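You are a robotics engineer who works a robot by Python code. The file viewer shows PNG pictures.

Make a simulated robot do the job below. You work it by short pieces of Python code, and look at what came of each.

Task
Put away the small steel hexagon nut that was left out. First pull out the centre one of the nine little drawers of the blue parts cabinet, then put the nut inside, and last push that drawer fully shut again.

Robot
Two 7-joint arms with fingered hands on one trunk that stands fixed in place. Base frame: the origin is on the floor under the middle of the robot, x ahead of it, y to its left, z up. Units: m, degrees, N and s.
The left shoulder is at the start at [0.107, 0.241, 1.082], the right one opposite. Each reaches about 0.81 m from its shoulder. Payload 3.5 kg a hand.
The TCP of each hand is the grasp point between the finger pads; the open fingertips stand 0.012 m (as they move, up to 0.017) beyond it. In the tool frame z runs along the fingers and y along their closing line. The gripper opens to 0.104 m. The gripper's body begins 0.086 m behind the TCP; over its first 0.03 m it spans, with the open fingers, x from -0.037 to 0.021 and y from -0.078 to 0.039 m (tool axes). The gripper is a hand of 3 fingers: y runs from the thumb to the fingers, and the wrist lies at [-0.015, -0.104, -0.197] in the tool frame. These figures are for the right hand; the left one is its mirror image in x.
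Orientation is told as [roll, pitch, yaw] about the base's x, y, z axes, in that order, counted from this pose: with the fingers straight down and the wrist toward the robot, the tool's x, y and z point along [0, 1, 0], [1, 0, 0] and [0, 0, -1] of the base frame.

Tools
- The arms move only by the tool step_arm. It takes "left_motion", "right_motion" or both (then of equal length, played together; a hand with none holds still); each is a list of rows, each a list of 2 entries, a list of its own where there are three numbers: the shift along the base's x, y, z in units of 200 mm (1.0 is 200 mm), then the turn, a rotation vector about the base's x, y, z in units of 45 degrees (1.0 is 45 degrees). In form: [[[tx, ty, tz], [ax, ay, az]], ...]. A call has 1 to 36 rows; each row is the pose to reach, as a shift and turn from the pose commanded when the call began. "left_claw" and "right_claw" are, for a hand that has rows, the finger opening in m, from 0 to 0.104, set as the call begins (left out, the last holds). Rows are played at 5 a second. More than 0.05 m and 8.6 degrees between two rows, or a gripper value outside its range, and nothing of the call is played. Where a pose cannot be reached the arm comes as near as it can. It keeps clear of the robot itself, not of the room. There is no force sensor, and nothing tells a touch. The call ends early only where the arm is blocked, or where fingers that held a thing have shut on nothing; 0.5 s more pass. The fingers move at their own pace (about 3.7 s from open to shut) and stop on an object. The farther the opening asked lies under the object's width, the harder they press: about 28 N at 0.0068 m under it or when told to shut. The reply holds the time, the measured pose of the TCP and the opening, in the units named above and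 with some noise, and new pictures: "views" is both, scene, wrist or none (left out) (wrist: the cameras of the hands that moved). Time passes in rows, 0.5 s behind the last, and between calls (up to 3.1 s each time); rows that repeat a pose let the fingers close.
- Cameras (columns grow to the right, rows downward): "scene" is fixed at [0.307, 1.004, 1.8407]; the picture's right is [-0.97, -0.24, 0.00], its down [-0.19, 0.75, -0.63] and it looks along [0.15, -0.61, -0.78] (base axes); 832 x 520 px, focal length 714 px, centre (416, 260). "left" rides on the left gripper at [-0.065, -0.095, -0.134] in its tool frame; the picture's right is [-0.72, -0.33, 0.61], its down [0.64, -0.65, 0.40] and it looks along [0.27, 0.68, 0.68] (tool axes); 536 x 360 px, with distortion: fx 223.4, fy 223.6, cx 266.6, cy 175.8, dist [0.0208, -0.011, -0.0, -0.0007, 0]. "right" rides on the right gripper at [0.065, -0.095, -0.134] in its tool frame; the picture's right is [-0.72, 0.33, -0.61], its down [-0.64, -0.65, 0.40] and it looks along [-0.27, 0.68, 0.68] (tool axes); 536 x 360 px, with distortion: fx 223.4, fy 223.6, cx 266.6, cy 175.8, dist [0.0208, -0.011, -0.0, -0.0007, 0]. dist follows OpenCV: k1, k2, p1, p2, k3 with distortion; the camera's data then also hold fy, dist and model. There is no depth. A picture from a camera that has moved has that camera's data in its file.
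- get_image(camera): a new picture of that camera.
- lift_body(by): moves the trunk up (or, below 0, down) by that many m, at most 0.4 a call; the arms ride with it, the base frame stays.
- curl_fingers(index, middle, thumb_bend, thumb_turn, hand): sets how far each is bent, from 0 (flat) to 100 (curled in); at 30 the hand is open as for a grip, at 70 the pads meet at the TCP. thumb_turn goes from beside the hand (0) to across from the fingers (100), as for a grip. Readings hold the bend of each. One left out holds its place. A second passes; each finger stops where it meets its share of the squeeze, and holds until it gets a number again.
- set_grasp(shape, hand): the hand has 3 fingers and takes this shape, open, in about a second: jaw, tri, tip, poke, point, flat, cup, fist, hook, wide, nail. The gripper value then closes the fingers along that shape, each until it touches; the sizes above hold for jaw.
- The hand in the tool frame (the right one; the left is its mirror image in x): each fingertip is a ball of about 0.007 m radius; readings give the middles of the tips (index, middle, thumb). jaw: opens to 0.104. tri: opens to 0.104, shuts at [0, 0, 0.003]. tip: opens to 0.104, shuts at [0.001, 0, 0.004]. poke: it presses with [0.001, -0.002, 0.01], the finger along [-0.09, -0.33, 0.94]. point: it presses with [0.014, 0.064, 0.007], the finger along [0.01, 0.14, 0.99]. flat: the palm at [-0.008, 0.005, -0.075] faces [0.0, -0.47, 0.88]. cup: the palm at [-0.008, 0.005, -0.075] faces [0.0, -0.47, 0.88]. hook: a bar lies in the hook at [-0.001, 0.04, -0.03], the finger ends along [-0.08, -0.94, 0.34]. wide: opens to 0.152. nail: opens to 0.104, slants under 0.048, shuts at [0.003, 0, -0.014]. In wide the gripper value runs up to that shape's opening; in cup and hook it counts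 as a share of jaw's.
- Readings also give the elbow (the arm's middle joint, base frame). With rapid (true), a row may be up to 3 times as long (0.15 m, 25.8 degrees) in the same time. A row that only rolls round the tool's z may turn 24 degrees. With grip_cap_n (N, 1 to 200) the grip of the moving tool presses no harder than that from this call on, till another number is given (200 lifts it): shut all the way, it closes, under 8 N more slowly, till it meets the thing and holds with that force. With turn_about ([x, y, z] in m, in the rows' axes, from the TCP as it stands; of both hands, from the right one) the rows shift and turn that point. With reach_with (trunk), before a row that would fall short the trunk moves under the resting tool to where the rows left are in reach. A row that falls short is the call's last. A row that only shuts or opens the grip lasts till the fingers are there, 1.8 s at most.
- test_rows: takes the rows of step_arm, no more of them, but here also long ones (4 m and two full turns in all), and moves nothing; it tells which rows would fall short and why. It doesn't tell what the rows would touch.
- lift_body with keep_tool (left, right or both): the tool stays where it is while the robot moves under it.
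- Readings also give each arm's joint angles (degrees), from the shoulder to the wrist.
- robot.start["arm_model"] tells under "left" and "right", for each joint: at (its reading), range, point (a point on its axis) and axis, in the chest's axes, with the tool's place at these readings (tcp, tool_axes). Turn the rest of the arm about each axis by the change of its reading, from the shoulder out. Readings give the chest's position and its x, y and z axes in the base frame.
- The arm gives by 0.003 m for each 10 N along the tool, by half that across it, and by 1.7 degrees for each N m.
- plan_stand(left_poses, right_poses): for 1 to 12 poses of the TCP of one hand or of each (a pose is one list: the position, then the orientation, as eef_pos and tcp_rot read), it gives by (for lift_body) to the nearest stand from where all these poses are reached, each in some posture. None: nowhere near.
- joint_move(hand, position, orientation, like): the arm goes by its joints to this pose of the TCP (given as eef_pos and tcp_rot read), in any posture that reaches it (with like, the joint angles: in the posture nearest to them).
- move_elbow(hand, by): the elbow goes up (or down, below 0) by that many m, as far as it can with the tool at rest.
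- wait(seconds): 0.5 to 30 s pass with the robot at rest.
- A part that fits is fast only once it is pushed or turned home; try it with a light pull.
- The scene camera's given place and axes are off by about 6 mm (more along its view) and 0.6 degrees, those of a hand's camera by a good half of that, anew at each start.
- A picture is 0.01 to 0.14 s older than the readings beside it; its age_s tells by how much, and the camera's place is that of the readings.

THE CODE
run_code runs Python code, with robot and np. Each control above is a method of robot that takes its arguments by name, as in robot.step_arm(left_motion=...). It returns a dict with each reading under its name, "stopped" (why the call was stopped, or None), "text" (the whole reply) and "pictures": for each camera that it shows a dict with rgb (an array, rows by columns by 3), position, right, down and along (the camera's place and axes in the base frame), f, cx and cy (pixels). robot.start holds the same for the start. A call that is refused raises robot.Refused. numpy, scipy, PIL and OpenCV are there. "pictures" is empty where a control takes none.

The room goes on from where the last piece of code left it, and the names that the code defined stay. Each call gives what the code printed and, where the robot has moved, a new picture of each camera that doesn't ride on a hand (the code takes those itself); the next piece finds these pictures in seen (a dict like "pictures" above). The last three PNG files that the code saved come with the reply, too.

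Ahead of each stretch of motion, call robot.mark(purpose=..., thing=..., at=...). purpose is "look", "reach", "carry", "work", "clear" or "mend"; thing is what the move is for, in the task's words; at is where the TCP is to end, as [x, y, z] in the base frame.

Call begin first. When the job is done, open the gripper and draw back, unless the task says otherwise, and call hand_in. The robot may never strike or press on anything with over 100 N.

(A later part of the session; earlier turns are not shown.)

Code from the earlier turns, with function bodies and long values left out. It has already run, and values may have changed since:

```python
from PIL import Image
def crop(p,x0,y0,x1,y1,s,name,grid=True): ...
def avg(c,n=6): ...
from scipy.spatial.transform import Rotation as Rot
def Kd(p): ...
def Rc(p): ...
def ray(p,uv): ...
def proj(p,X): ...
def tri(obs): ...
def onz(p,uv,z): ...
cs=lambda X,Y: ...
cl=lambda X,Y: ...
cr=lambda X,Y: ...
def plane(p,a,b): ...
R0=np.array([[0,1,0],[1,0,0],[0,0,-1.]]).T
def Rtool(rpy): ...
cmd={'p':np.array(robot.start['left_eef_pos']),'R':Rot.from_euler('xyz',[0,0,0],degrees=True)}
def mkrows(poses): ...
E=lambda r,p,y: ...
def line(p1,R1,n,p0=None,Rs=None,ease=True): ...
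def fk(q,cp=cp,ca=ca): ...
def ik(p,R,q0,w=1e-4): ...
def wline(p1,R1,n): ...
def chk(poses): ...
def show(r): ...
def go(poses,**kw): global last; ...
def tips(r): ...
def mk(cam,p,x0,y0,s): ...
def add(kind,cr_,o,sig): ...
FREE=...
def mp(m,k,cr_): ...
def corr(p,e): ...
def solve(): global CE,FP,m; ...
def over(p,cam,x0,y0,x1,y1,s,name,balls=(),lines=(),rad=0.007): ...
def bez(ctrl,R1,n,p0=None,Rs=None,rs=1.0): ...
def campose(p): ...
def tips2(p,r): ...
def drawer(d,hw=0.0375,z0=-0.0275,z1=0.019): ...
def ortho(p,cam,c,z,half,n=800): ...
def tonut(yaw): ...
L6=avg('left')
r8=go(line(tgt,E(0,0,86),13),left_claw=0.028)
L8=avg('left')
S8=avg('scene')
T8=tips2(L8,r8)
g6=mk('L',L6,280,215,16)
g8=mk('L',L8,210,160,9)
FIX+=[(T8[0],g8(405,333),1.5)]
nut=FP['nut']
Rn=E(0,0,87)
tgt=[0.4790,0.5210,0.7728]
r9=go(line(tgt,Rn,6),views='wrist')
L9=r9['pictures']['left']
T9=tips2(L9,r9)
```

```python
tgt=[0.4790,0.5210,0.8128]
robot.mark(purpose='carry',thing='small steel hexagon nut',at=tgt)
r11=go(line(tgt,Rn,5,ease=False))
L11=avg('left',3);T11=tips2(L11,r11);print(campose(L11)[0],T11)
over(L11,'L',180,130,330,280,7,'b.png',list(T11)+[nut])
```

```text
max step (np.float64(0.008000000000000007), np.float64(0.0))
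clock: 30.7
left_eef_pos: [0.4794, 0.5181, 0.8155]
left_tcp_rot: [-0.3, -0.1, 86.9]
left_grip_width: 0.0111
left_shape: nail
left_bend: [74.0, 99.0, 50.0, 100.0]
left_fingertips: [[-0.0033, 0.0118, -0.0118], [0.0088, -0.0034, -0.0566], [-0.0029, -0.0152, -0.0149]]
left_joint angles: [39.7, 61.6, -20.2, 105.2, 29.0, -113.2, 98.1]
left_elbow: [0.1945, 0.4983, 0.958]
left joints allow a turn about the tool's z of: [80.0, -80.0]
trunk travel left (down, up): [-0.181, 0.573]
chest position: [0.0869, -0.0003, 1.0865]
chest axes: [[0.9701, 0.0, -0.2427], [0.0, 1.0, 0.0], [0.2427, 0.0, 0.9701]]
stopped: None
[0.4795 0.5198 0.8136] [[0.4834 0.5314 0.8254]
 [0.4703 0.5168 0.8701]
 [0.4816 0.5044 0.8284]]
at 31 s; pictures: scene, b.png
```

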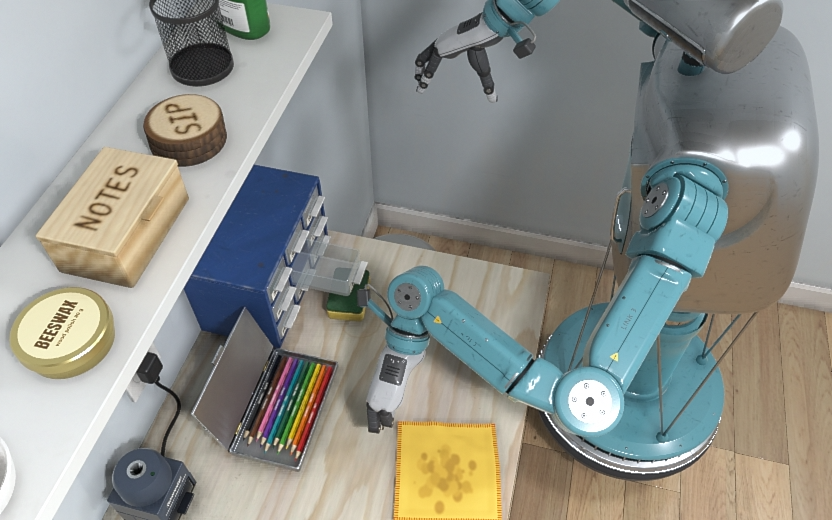

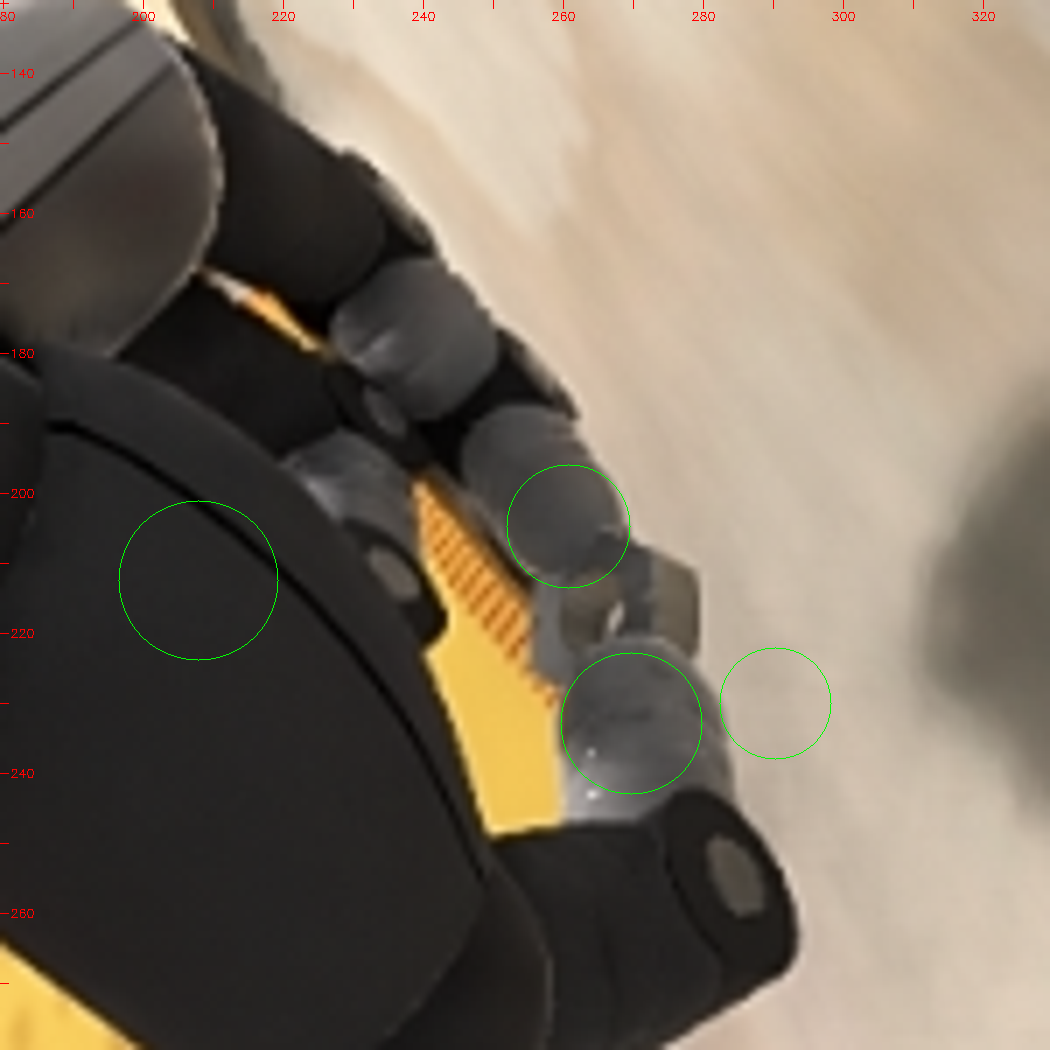

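```python
tgt=[0.632,0.299,0.900]
Rd=E(0,0,0)
P=bez([[0.485,0.51,0.91],[0.58,0.33,0.935],tgt],Rd,20)
print(robot.test_rows(left_motion=mkrows(P))['text'])
robot.mark(purpose='carry',thing='small steel hexagon nut',at=tgt)
r12=go(P)
L12=avg('left',3);S12=avg('scene');R12=avg('right');T12=tips2(L12,r12);print(campose(L12)[0],T12)
DR=drawer(0.1,hw=0.037,z1=0.015)
over(L12,'L',130,60,430,320,4,'a.png',T12,DR)
over(S12,'S',270,180,410,310,8,'b.png',T12,DR)
over(R12,'R',10,0,200,160,7,'c.png',T12,DR)
```

```text
every row is in reach
left fingertips at the last pose, as now bent (base frame): [[0.644, 0.295, 0.914], [0.629, 0.307, 0.958], [0.617, 0.295, 0.916]]
max step (np.float64(0.024678430353138315), np.float64(6.804899229250053))
clock: 34.9
left_eef_pos: [0.6312, 0.2985, 0.9017]
left_tcp_rot: [0.1, 0.2, 0.1]
left_grip_width: 0.011
left_shape: nail
left_bend: [74.0, 99.0, 50.0, 100.0]
left_fingertips: [[-0.0039, 0.0118, -0.0128], [0.0088, -0.0034, -0.0566], [-0.0016, -0.0139, -0.0146]]
left_joint angles: [68.9, 42.6, -34.1, 97.2, 44.8, -89.1, 29.8]
left_elbow: [0.31, 0.4351, 0.9673]
left joints allow a turn about the tool's z of: [100.0, -130.0]
trunk travel left (down, up): [-0.181, 0.573]
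chest position: [0.0868, -0.0003, 1.0868]
chest axes: [[0.9702, 0.0, -0.2424], [0.0, 1.0, 0.0], [0.2424, 0.0, 0.9702]]
stopped: None
[0.6305 0.2979 0.9016] [[0.6423 0.294  0.9144]
 [0.627  0.3067 0.9582]
 [0.6166 0.2963 0.9162]]
at 35 s; pictures: scene, a.png, b.png, c.png
```

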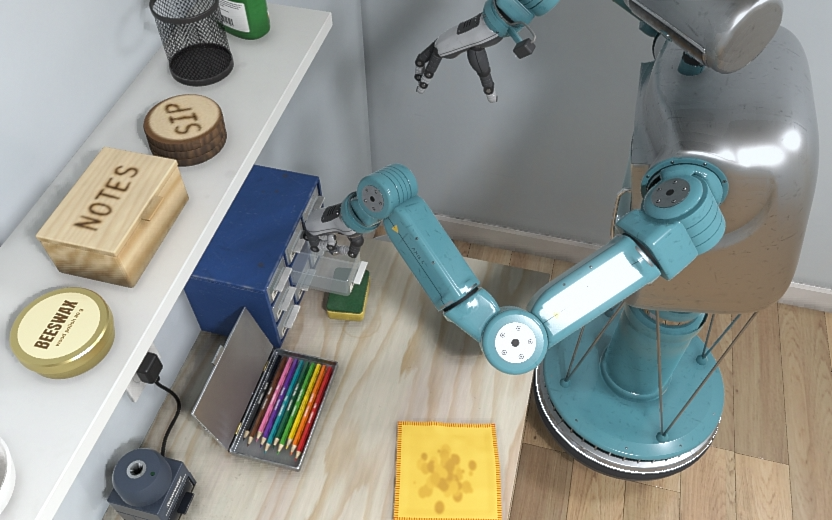

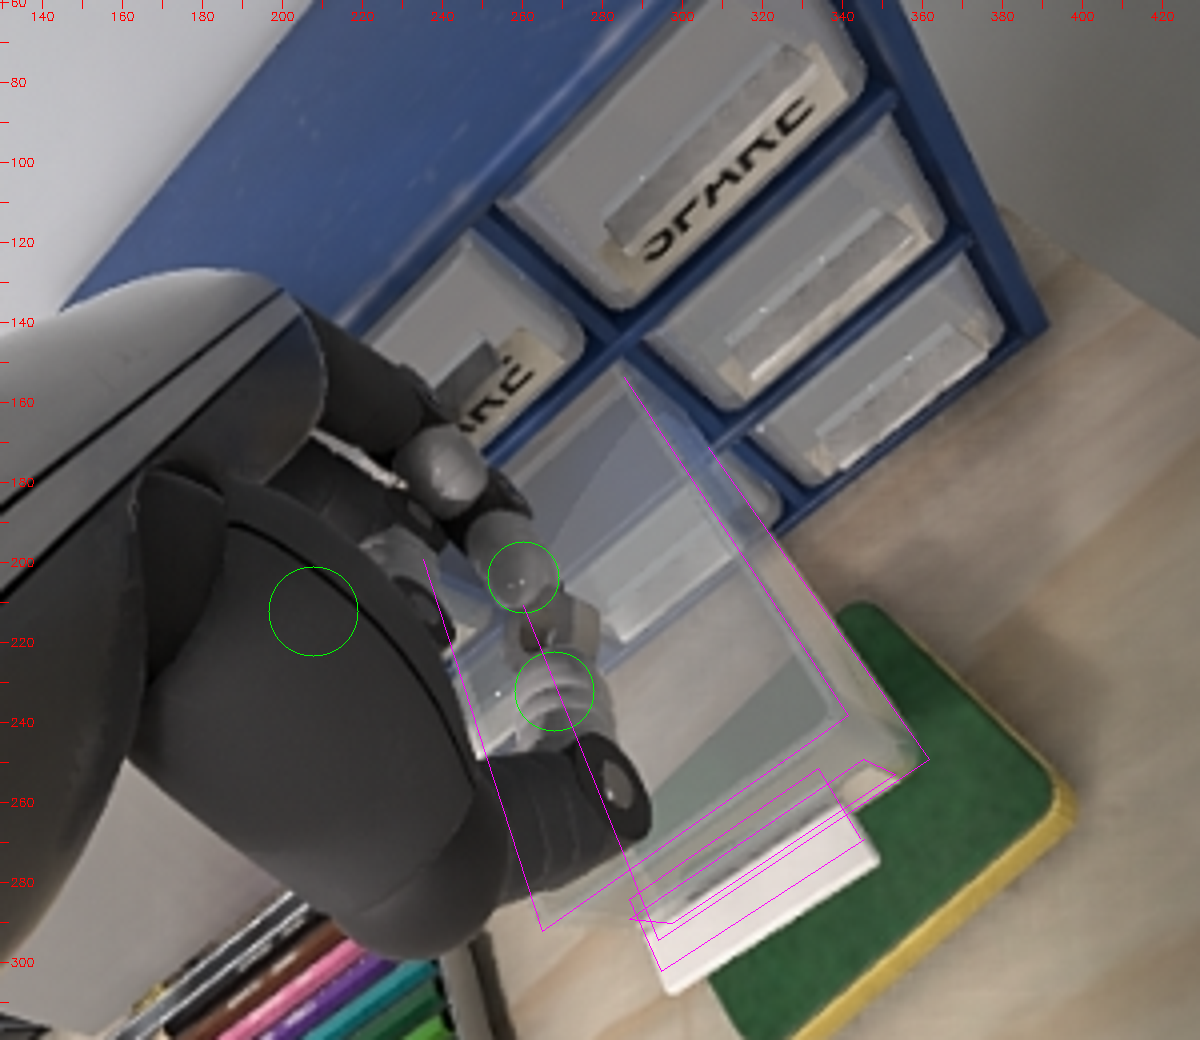

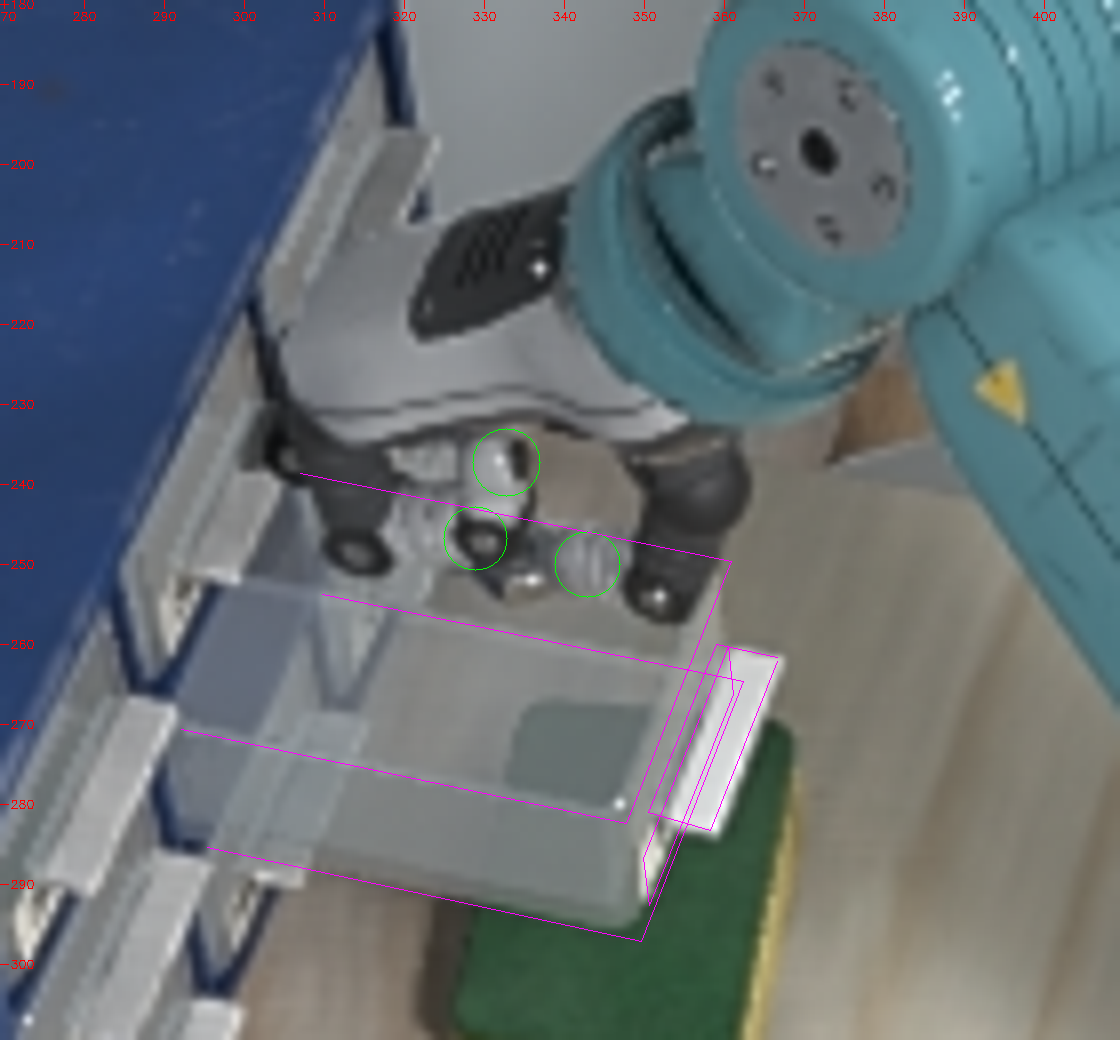

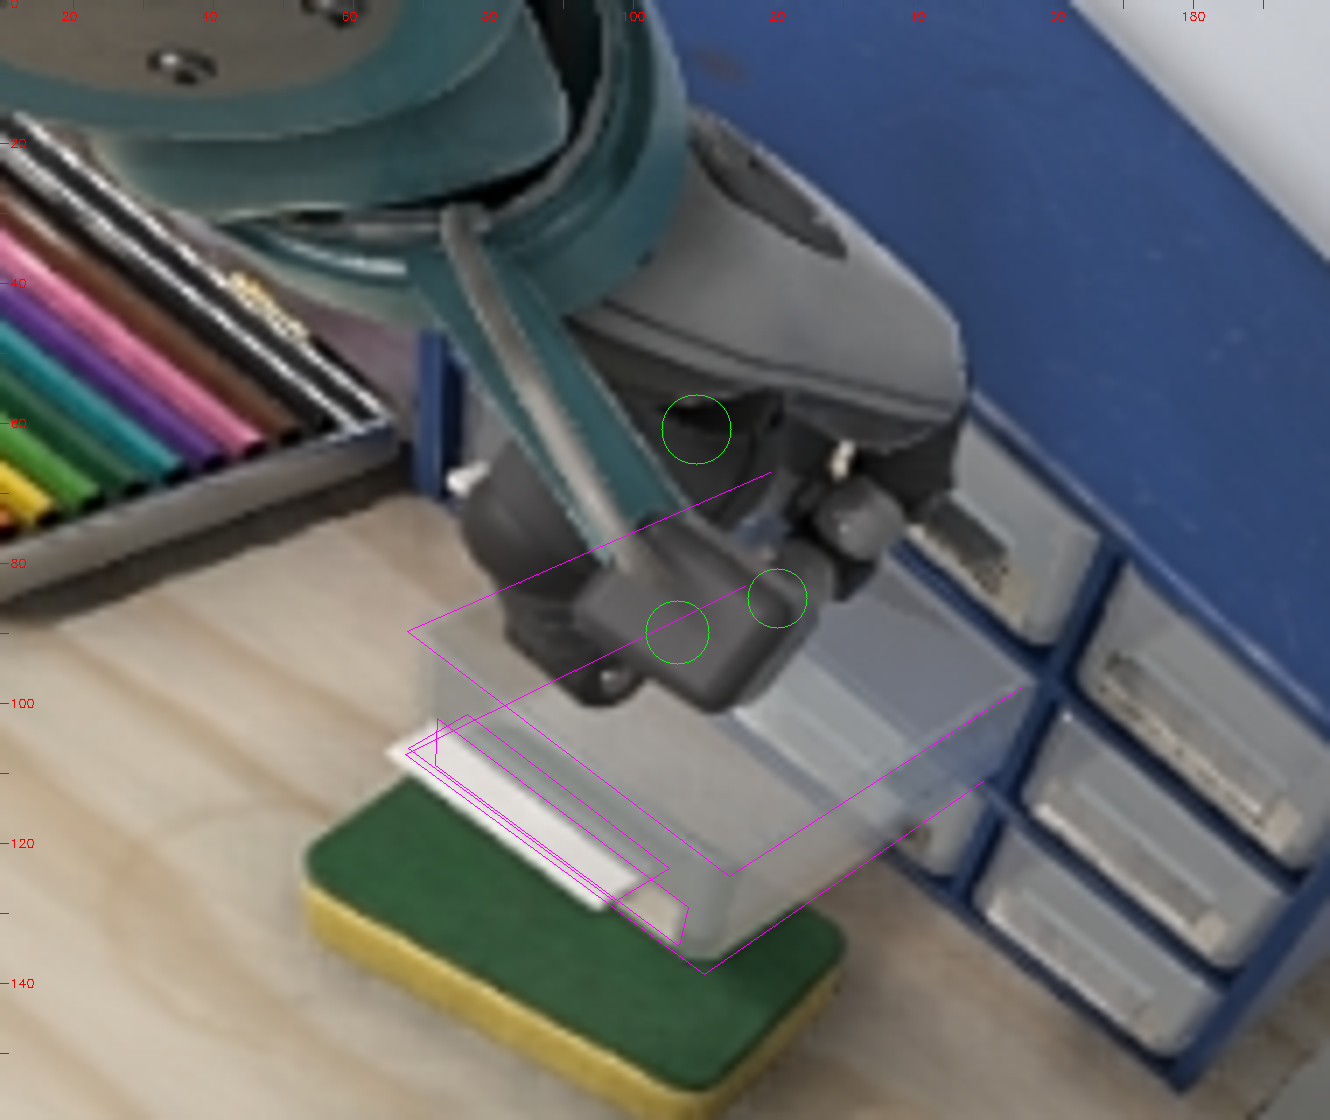

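```python
Sc=corr(S12,CE['S']);Lc=corr(L12,CE['L'])
P12,M12=campose(L12)
def joint(us,ul,hw):
    a_=dict(Sc);b_=dict(Lc);a_['position']=Sc['position']-[0,hw,0];b_['position']=Lc['position']+[0,hw,0]
    X,e=tri([(a_,np.array([270+us[0]/8-.5,180+us[1]/8-.5])),(b_,np.array([130+ul[0]/4-.5,60+ul[1]/4-.5]))])
    return (X-P12)@M12,e
print('thumbIP',joint((660,597),(615,785),0.009))
print('indexPIP',joint((285,450),(430,392),0.008))
print('indexDIP',joint((400,535),(510,487),0.007))
print('midPIP',joint((357,550),(420,515),0.008))
print('midDIP',joint((483,543),(420,605),0.007))
print('thumbMCP',joint((698,490),(420,885),0))
for nm,uv,z in [('rim corner',(918,758),0.8835),('tab FR',(880,858),0.870),('tab FL',(672,995),0.868),('label TR',(866,762),0.862)]:
    print(nm,onz(Lc,np.array([130+uv[0]/4-.5,60+uv[1]/4-.5]),z))
print('upper tab FR',onz(Lc,np.array([130+500/4-.5,60+362/4-.5]),0.924))
Image.fromarray(np.hstack([ortho(L12,'L',[0.64,0.2994],0.8835,0.07),ortho(S11 if 'S11' in globals() else S8,'S',[0.64,0.2994],0.8835,0.07)])).save('a.png')
over(L12,'L',200,60,400,200,7,'b.png',[],[[mp(m,k,cr_) for k in ['tRt','tBRt','tBLt','tL','tR']] for cr_ in [(0,1),(-1,1),(-1,0),(-1,-1)]])
```

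```text
thumbIP (array([ 0.0001, -0.0356, -0.0216]), [array([0.9, 0.6]), array([-1.5, -2.9])])
indexPIP (array([-0.005 ,  0.0481, -0.0358]), [array([0.7, 1.2]), array([-0.8, -2.7])])
indexDIP (array([-0.0046,  0.0266, -0.0179]), [array([-0.3, -0.4]), array([0.3, 1. ])])
midPIP (array([ 0.0108,  0.0279, -0.0297]), [array([0.3, 0.4]), array([-0.3, -1. ])])
midDIP (array([ 0.0098,  0.0005, -0.0385]), [array([0.1, 0.1]), array([-0.1, -0.4])])
thumbMCP (array([ 0.0046, -0.0453, -0.0531]), [array([1.4, 0.9]), array([-2.3, -5.6])])
rim corner [0.5852 0.2567 0.8835]
tab FR [0.5795 0.2744 0.87  ]
tab FL [0.5797 0.3234 0.868 ]
label TR [0.5965 0.269  0.862 ]
upper tab FR [0.6839 0.2744 0.924 ]
at 35 s; pictures: a.png, b.png
```

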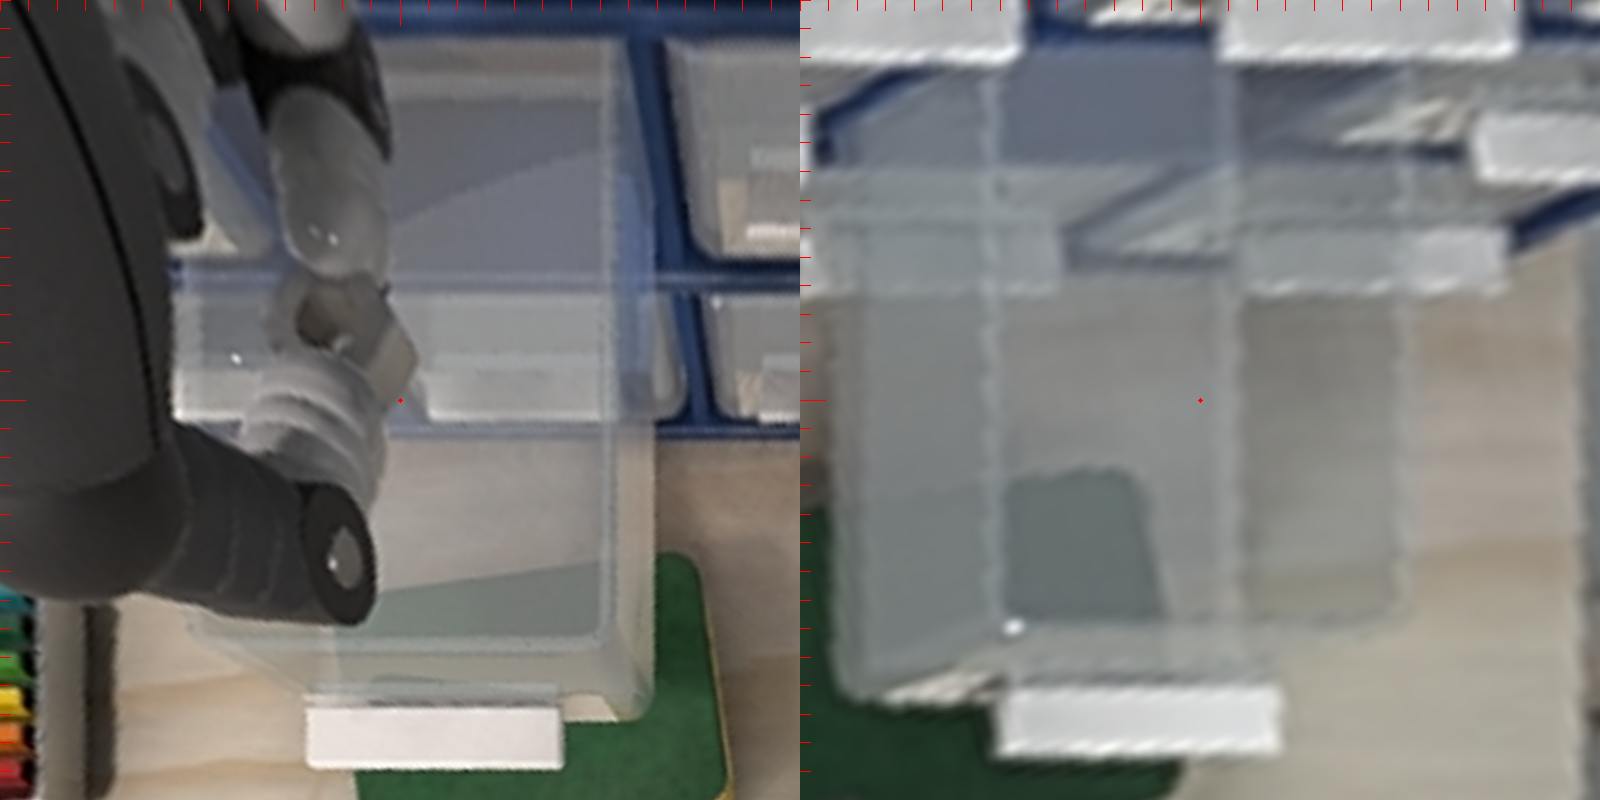

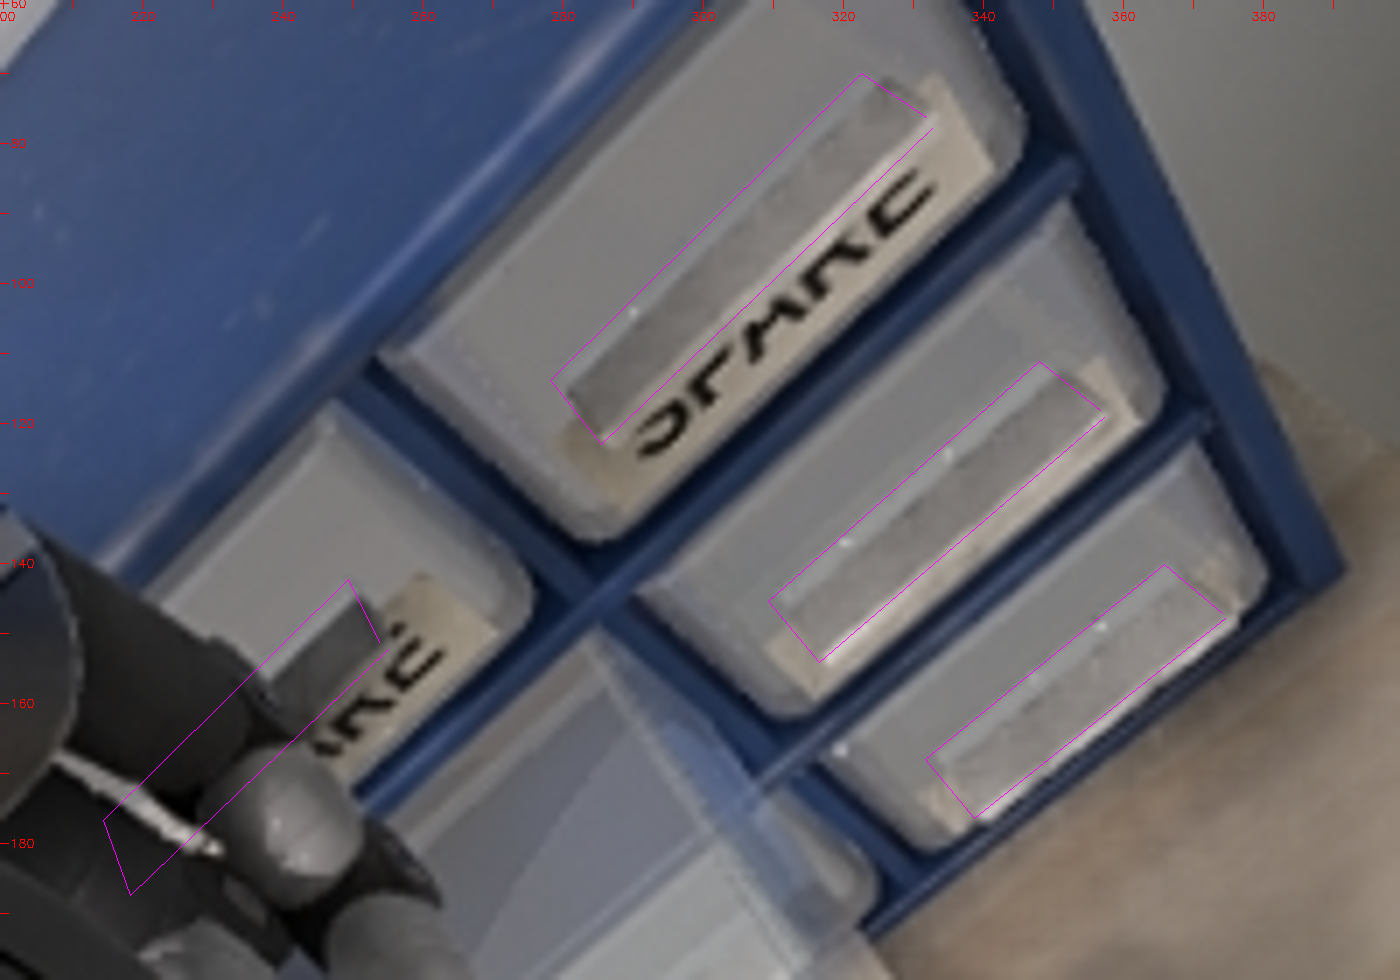

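```python
def caps(op):
    d=op  # outward shift of each tip on opening
    th=[([-0.002,-0.0145-d,-0.0148],.0085),([0,-0.0356-d,-0.022],.009),([0.004,-0.0453-.5*d,-0.053],.0115),([0,-0.035,-0.095],.016)]
    ix=[([-0.004,0.012+d,-0.0135],.0075),([-0.0046,0.0266+d,-0.018],.0075),([-0.006,0.048+.6*d,-0.036],.0085),([-0.012,0.028,-0.08],.012)]
    mi=[([0.009,-0.0034,-0.0566],.007),([0.01,0.0005,-0.0385],.0075),([0.011,0.028+d,-0.0297],.0085),([0.012,0.028,-0.078],.012)]
    P=[];Rr_=[]
    for ch in (th,ix,mi):
        for (a_,ra),(b_,rb) in zip(ch,ch[1:]):
            for t in np.linspace(0,1,10): P.append(np.array(a_)*(1-t)+np.array(b_)*t);Rr_.append(ra*(1-t)+rb*t)
    P.append([-0.07,-0.105,-0.145]);Rr_.append(0.025)
    return np.array(P),np.array(Rr_)
yc=0.2992
BX=[([0.5935,yc-.037,0.841],[0.5975,yc+.037,0.8835]),([0.5935,yc-.037,0.841],[0.7,yc-.034,0.8835]),([0.5935,yc+.034,0.841],[0.7,yc+.037,0.8835]),([0.5935,yc-.037,0.841],[0.7,yc+.037,0.844]),([0.696,0.169,0.887],[0.845,0.429,0.948])]
for c_,r_ in [(0,1),(1,1),(-1,1),(1,0),(-1,0)]: BX.append(([0.683,yc+c_*.083-.024,0.8665+r_*.0542],[0.7,yc+c_*.083+.024,0.8703+r_*.0542]))
BX=np.array(BX)
C0=caps(0);C1=caps(0.0055)
def clear(p,R,C=C0):
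    X=np.array(p)+C[0]@(R.as_matrix()@R0).T
    q=np.abs(X[:,None]-BX.mean(1)[None])-(BX[:,1]-BX[:,0])[None]/2
    d=np.linalg.norm(np.maximum(q,0),axis=2)+np.minimum(q.max(2),0)
    return (d.min(1)-C[1]).min()
print('now',clear(P12,Rd))
NT=np.array([-0.003,-0.001,-0.0105])
for yaw in [0,20,30,-20,-30]:
  for pitch in [10,0,-10,-20,-30,-40]:
    R=E(0,pitch,yaw);best=None
    for x in np.arange(0.63,0.672,0.002):
      for y in np.arange(0.291,0.309,0.003):
        lo_,hi_=0.835,0.93
        for z in np.arange(0.836,0.89,0.002):
            if best is not None and z>=best[2]: break
            if clear([x,y,z],R,C1)>0.003: best=(x,y,z);break
    if best: print(yaw,pitch,np.round(best,3),'drop',round(best[2]+(R.as_matrix()@R0@NT)[2]-0.848,4))
```

```text
now 0.004693753434075375
0 -10 [0.63  0.291 0.888] drop 0.0502
0 -20 [0.63  0.291 0.89 ] drop 0.0515
20 -10 [0.63  0.291 0.888] drop 0.0502
20 -20 [0.63  0.291 0.89 ] drop 0.0515
30 -10 [0.63  0.291 0.882] drop 0.0442
30 -20 [0.642 0.294 0.888] drop 0.0495
30 -30 [0.65 0.3  0.89] drop 0.0506
-20 0 [0.63  0.291 0.878] drop 0.0405
-20 -10 [0.63  0.291 0.884] drop 0.0462
-20 -20 [0.63  0.291 0.89 ] drop 0.0515
-20 -30 [0.654 0.291 0.89 ] drop 0.0506
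-30 10 [0.63  0.294 0.88 ] drop 0.0425
-30 0 [0.636 0.294 0.874] drop 0.0365
-30 -10 [0.642 0.291 0.88 ] drop 0.0422
-30 -20 [0.646 0.291 0.886] drop 0.0475
-30 -30 [0.654 0.291 0.886] drop 0.0466
at 35 s; pictures: none, as the robot has not moved
```

```python
from scipy.optimize import differential_evolution
C1=caps(0.0045)
res={}
for yaw in [-60,-50,-42,-35,-28,28,35,42,50,60]:
    def f(v):
        R=E(v[3],v[4],yaw);n=v[:3];p=n-R.as_matrix()@R0@NT
        c_=min(clear(p,R,C1),clear(p,R,C0),clear(p+[0,0,0.01],R,C1))
        return n[2]+20*max(0,0.0025-c_)+2e-5*(abs(v[3])+abs(v[4]))
    s=differential_evolution(f,[(0.61,0.68),(0.278,0.32),(0.849,0.9),(-25,25),(-25,25)],seed=1,maxiter=60,popsize=14,tol=1e-5,polish=False)
    v=s.x;R=E(v[3],v[4],yaw);p=v[:3]-R.as_matrix()@R0@NT;res[yaw]=(p,R)
    print(yaw,v,'tcp',p,'drop',round(v[2]-0.848,4),'clear',round(clear(p,R,C1),4),[round(clear(p+[0,0,h],R,C1),3) for h in (0.01,0.02,0.03,0.04,0.05)])
```

```text
-60 [ 0.6311  0.3056  0.8836 -0.0709  6.342 ] tcp [0.6336 0.3073 0.8731] drop 0.0356 clear 0.0025 [np.float64(0.011), np.float64(0.013), np.float64(0.014), np.float64(0.018), np.float64(0.024)]
-50 [ 0.6286  0.3059  0.8818 -1.2168  7.9694] tcp [0.6304 0.308  0.8712] drop 0.0338 clear 0.0025 [np.float64(0.009), np.float64(0.011), np.float64(0.012), np.float64(0.015), np.float64(0.021)]
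-42 [0.6272 0.3047 0.8794 0.056  7.9646] tcp [0.6289 0.3073 0.8689] drop 0.0314 clear 0.0025 [np.float64(0.009), np.float64(0.01), np.float64(0.011), np.float64(0.013), np.float64(0.019)]
-35 [ 0.6445  0.2982  0.8758 18.9975 -6.4822] tcp [0.6497 0.3021 0.8671] drop 0.0278 clear 0.0029 [np.float64(0.003), np.float64(0.001), np.float64(0.004), np.float64(0.007), np.float64(0.011)]
-28 [ 0.6302  0.3128  0.8745 17.2375 16.3305] tcp [0.6315 0.3188 0.8654] drop 0.0265 clear 0.0025 [np.float64(0.004), np.float64(0.005), np.float64(0.002), np.float64(-0.0), np.float64(0.003)]
28 [  0.6238   0.2821   0.8772 -16.7559  24.9308] tcp [0.6206 0.2802 0.8668] drop 0.0292 clear 0.003 [np.float64(0.003), np.float64(0.003), np.float64(0.002), np.float64(0.002), np.float64(0.003)]
35 [ 0.6258  0.2843  0.8752 -7.9922 20.8774] tcp [0.6225 0.2838 0.8648] drop 0.0272 clear 0.0025 [np.float64(0.003), np.float64(0.002), np.float64(0.002), np.float64(0.002), np.float64(0.004)]
42 [ 0.6217  0.2858  0.8765  1.39   21.3984] tcp [0.6174 0.2863 0.8664] drop 0.0285 clear 0.0026 [np.float64(0.005), np.float64(0.006), np.float64(0.007), np.float64(0.007), np.float64(0.009)]
50 [0.6293 0.2939 0.8795 8.9399 7.9612] tcp [0.6255 0.2966 0.8695] drop 0.0315 clear 0.0025 [np.float64(0.004), np.float64(0.005), np.float64(0.007), np.float64(0.011), np.float64(0.018)]
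60 [0.6363 0.2941 0.8825 0.0564 5.5804] tcp [0.6336 0.2956 0.8719] drop 0.0345 clear 0.0025 [np.float64(0.01), np.float64(0.014), np.float64(0.015), np.float64(0.018), np.float64(0.022)]
at 35 s; pictures: none, as the robot has not moved
```

```python
C1=caps(0.004)
for yaw in [-30,-34,-38]:
  for sd in (1,2):
    def f(v):
        R=E(v[3],v[4],yaw);n=v[:3];p=n-R.as_matrix()@R0@NT
        c_=min(clear(p,R,C1),clear(p,R,C0),clear(p+[-0.001,0,0.008],R,C1),clear(p+[-0.003,0,0.018],R,C1),clear(p+[-0.006,0,0.03],R,C1))
        return n[2]+5*max(0,0.002-c_)+4e-5*(abs(v[3])+abs(v[4]))
    s=differential_evolution(f,[(0.62,0.66),(0.278,0.32),(0.86,0.89),(-10,22),(-15,20)],seed=sd,maxiter=90,popsize=12,tol=1e-6,polish=False)
    v=s.x;R=E(v[3],v[4],yaw);p=v[:3]-R.as_matrix()@R0@NT;res[yaw,sd]=(p,R)
    print(yaw,v,'tcp',p,'drop',round(v[2]-0.848,4),'clear',round(clear(p,R,C1),4),round(clear(p,R,C0),4))
```

```text
-30 [ 0.6464  0.2979  0.8691 13.1911 -6.3429] tcp [0.6509 0.3014 0.8598] drop 0.0211 clear 0.0016 0.0026
-30 [ 0.6457  0.2993  0.871  16.6308 -4.6403] tcp [0.6502 0.3036 0.8619] drop 0.023 clear 0.002 0.003
-34 [  0.6488   0.2984   0.8696  16.9905 -10.1947] tcp [0.6543 0.3018 0.8608] drop 0.0216 clear 0.002 0.003
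-34 [  0.6488   0.2983   0.8696  16.7997 -10.2214] tcp [0.6542 0.3018 0.8608] drop 0.0216 clear 0.002 0.003
-38 [ 0.631   0.3029  0.8771 -0.0349  6.9862] tcp [0.6326 0.3054 0.8665] drop 0.0291 clear 0.002 0.003
-38 [  0.6512   0.2962   0.8721  21.9428 -14.7832] tcp [0.6579 0.2996 0.8641] drop 0.0241 clear 0.002 0.003
at 35 s; pictures: none, as the robot has not moved
```

```python
Rd=E(15,-8,-32);tgt=np.array([0.6527,0.3018,0.8622])
P=bez([[0.647,0.301,0.895],[0.652,0.3018,0.88],tgt],Rd,11,rs=0.8)
cl_=[round(clear(p,R),4) for p,R in P]
print(cl_,chk(P),robot.test_rows(left_motion=mkrows(P))['text'])
if min(cl_)>0.002:
    robot.mark(purpose='carry',thing='small steel hexagon nut',at=list(map(float,tgt)))
    r13=go(P)
    L13=avg('left',3);S13=avg('scene');R13=avg('right');T13=tips2(L13,r13);print(campose(L13)[0],T13)
    DR=drawer(0.1035,hw=0.037,z1=0.015)
    over(L13,'L',130,60,430,330,4,'a.png',T13,DR)
    over(S13,'S',270,200,410,320,8,'b.png',T13,DR)
    over(R13,'R',10,0,200,160,7,'c.png',T13,DR)
```

```text
[np.float64(0.0021), np.float64(0.0008), np.float64(-0.0014), np.float64(-0.0046), np.float64(-0.008), np.float64(-0.0056), np.float64(-0.0008), np.float64(0.0033), np.float64(0.004), np.float64(0.0042), np.float64(0.0039)] (np.float64(0.00657043998902948), np.float64(6.243506645754618)) every row is in reach
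left fingertips at the last pose, as now bent (base frame): [[0.657, 0.29, 0.876], [0.64, 0.302, 0.919], [0.635, 0.305, 0.874]]
at 35 s; pictures: scene
```

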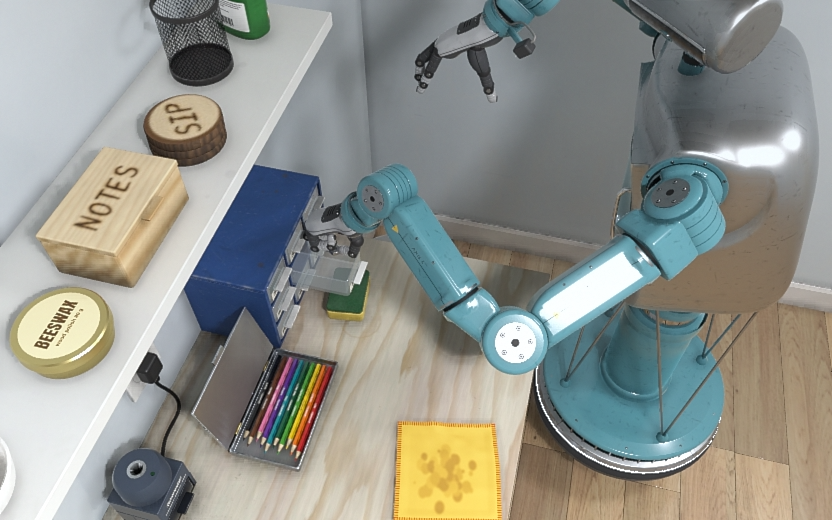

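```python
def way(n=12):
    out=[];rv=(Rd*cmd['R'].inv()).as_rotvec();p0=cmd['p']
    ss=lambda t:0.5-0.5*np.cos(np.pi*np.clip(t,0,1))
    for i in range(1,n+1):
        t=i/n
        sx=ss((t-0.2)/0.7);sz=ss((t-0.25)/0.75)
        out.append((p0+(tgt-p0)*np.array([sx,sx,sz]),Rot.from_rotvec(rv*ss(t/0.6))*cmd['R']))
    return out
P=way()
cl_=[round(float(clear(p,R)),4) for p,R in P]
print(cl_,chk(P))
if min(cl_)>0.0025 and chk(P)[1]<8.5:
    robot.mark(purpose='carry',thing='small steel hexagon nut',at=list(map(float,tgt)))
    r13=go(P)
    L13=avg('left',3);S13=avg('scene');R13=avg('right');T13=tips2(L13,r13);print(campose(L13)[0],T13)
    DR=drawer(0.1035,hw=0.037,z1=0.015)
    over(L13,'L',130,60,430,330,4,'a.png',T13,DR)
    over(S13,'S',270,200,410,320,8,'b.png',T13,DR)
    over(R13,'R',10,0,200,160,7,'c.png',T13,DR)
```

```text
[0.0031, 0.0048, 0.0073, 0.0087, 0.0088, 0.0081, 0.0062, 0.0039, 0.0043, 0.0041, 0.0042, 0.0039] (np.float64(0.007518020654692707), np.float64(7.6085183917483326))
max step (np.float64(0.007518020654692707), np.float64(7.6085183917483326))
clock: 37.6
left_eef_pos: [0.6533, 0.3004, 0.863]
left_tcp_rot: [15.0, -8.1, -31.9]
left_grip_width: 0.0109
left_shape: nail
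left_bend: [74.0, 99.0, 50.0, 100.0]
left_fingertips: [[-0.0034, 0.0123, -0.0138], [0.0088, -0.0034, -0.0566], [-0.0029, -0.0142, -0.0151]]
left_joint angles: [62.2, 48.0, -36.9, 96.4, 51.7, -64.8, -4.4]
left_elbow: [0.2836, 0.4528, 0.9572]
left joints allow a turn about the tool's z of: [100.0, -180.0]
trunk travel left (down, up): [-0.181, 0.573]
chest position: [0.0866, 0.0005, 1.0875]
chest axes: [[0.9703, 0.0, -0.2419], [0.0, 1.0, 0.0], [0.2419, 0.0, 0.9703]]
stopped: None
[0.6534 0.3012 0.8621] [[0.6587 0.2899 0.8762]
 [0.6407 0.302  0.9181]
 [0.6363 0.304  0.8739]]
at 38 s; pictures: scene, a.png, b.png, c.png
```

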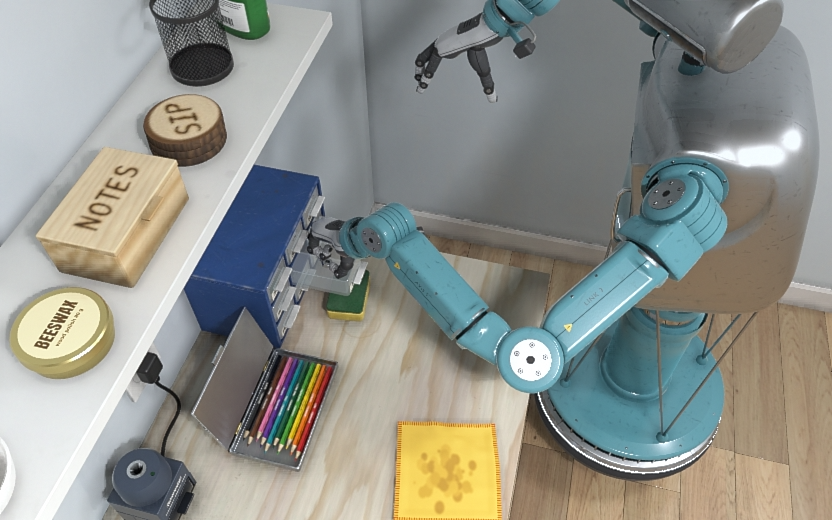

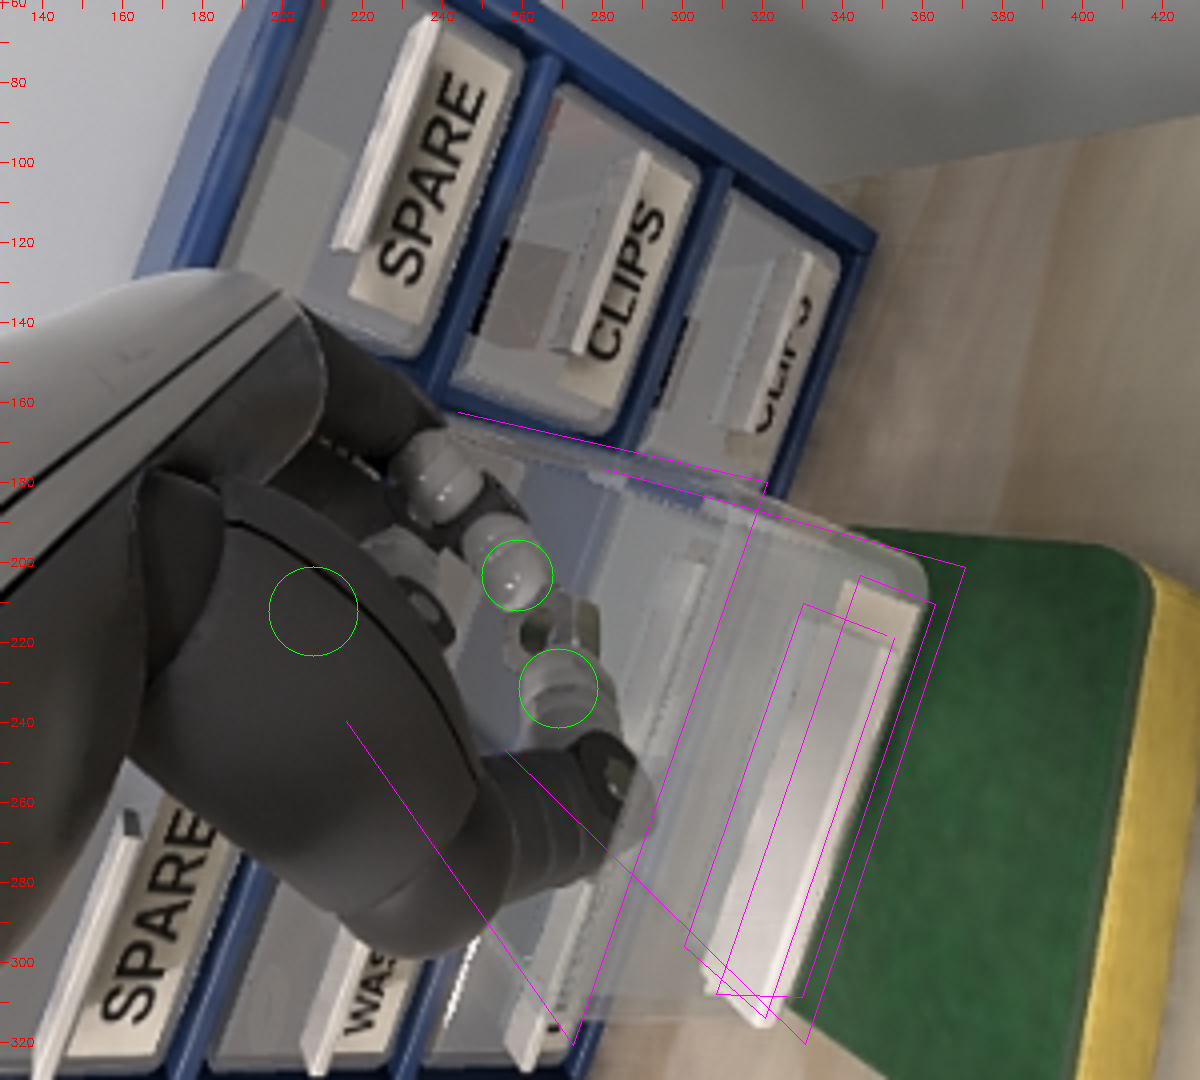

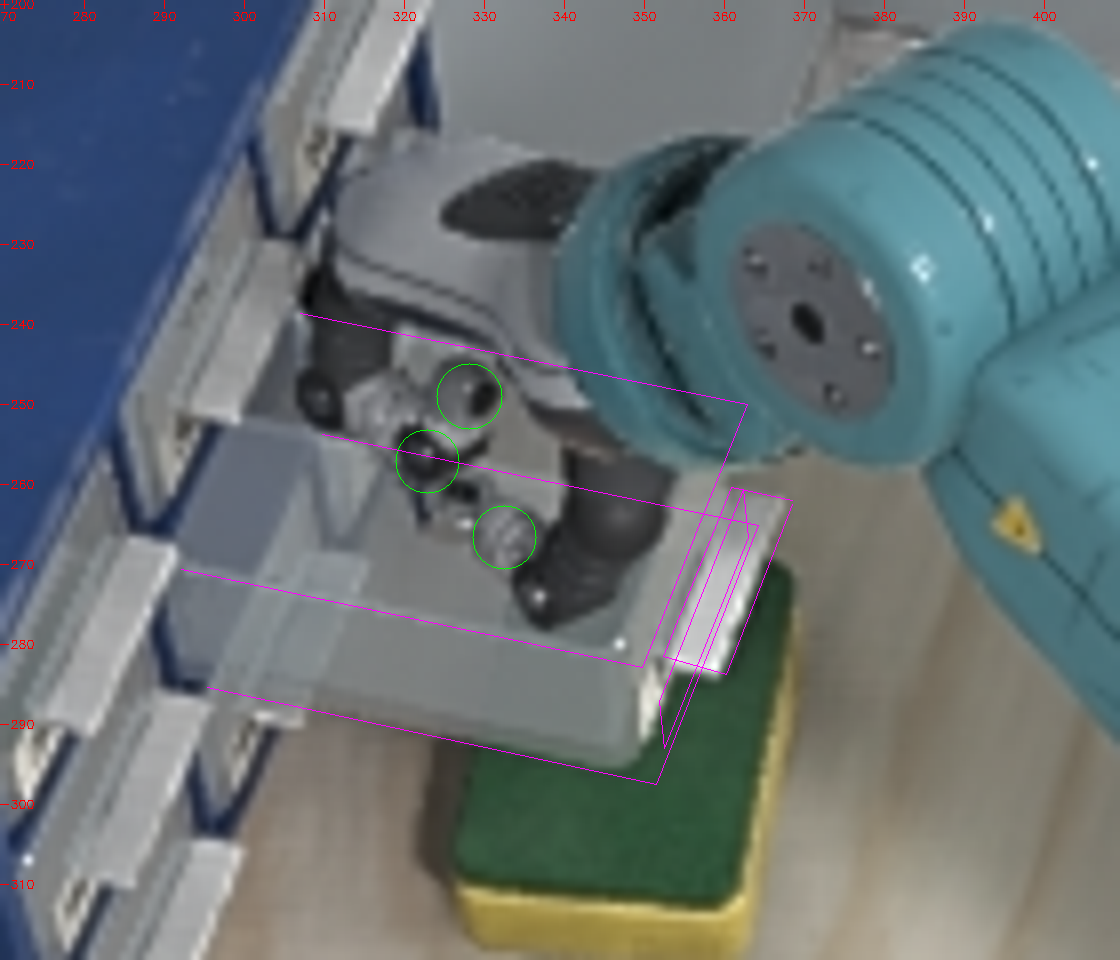

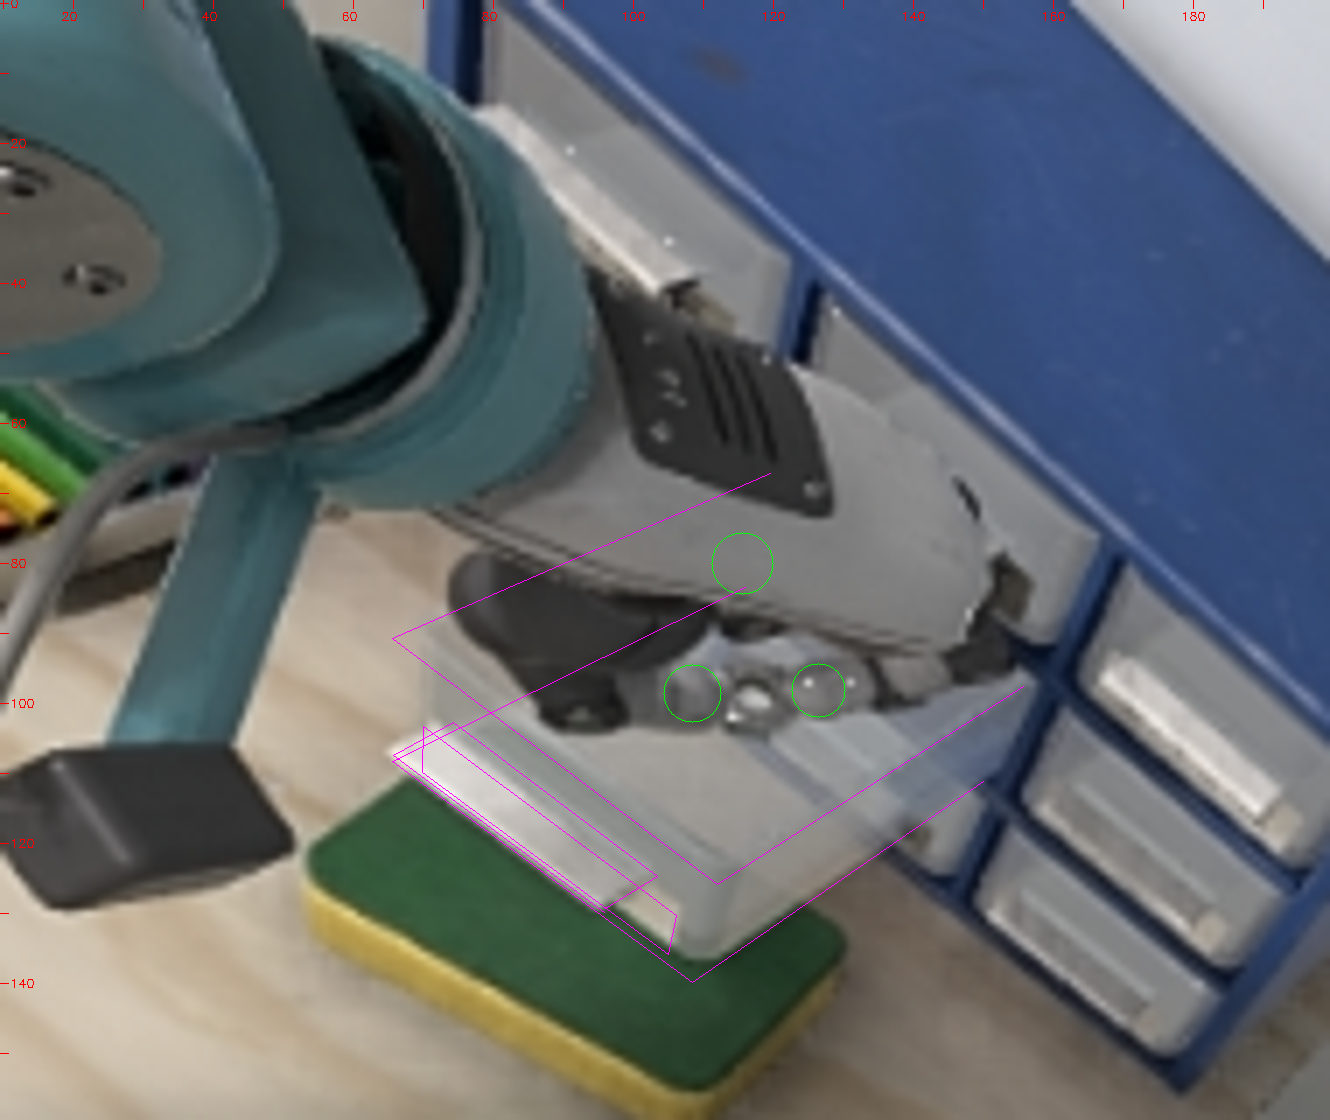

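```python
robot.mark(purpose='clear',thing='small steel hexagon nut',at=list(map(float,tgt)))
r14=go([(tgt.copy(),Rd)]*2,left_claw=0.021)
L14=avg('left',3);S14=avg('scene');R14=avg('right');T14=tips2(L14,r14);print(campose(L14)[0],T14)
over(L14,'L',130,60,430,330,4,'a.png')
over(S14,'S',270,200,410,320,8,'b.png')
over(R14,'R',10,0,200,160,7,'c.png')
```

```text
max step (np.float64(0.0), np.float64(6.6644764786187886e-15))
clock: 39.2
left_eef_pos: [0.6533, 0.3004, 0.863]
left_tcp_rot: [15.0, -8.1, -31.9]
left_grip_width: 0.0212
left_shape: nail
left_bend: [72.0, 93.0, 50.0, 100.0]
left_fingertips: [[-0.0026, 0.0183, -0.0134], [0.0088, -0.0034, -0.0484], [-0.0032, -0.0195, -0.0143]]
left_joint angles: [62.2, 48.0, -36.9, 96.5, 51.6, -64.8, -4.4]
left_elbow: [0.2836, 0.4528, 0.9572]
left joints allow a turn about the tool's z of: [100.0, -180.0]
trunk travel left (down, up): [-0.181, 0.573]
chest position: [0.0866, 0.0005, 1.0875]
chest axes: [[0.9703, 0.0, -0.2419], [0.0, 1.0, 0.0], [0.2419, 0.0, 0.9703]]
stopped: None
[0.6533 0.3012 0.8622] [[0.6641 0.2875 0.8769]
 [0.6426 0.3033 0.9103]
 [0.6318 0.3066 0.8724]]
at 39 s; pictures: scene, a.png, b.png, c.png
```

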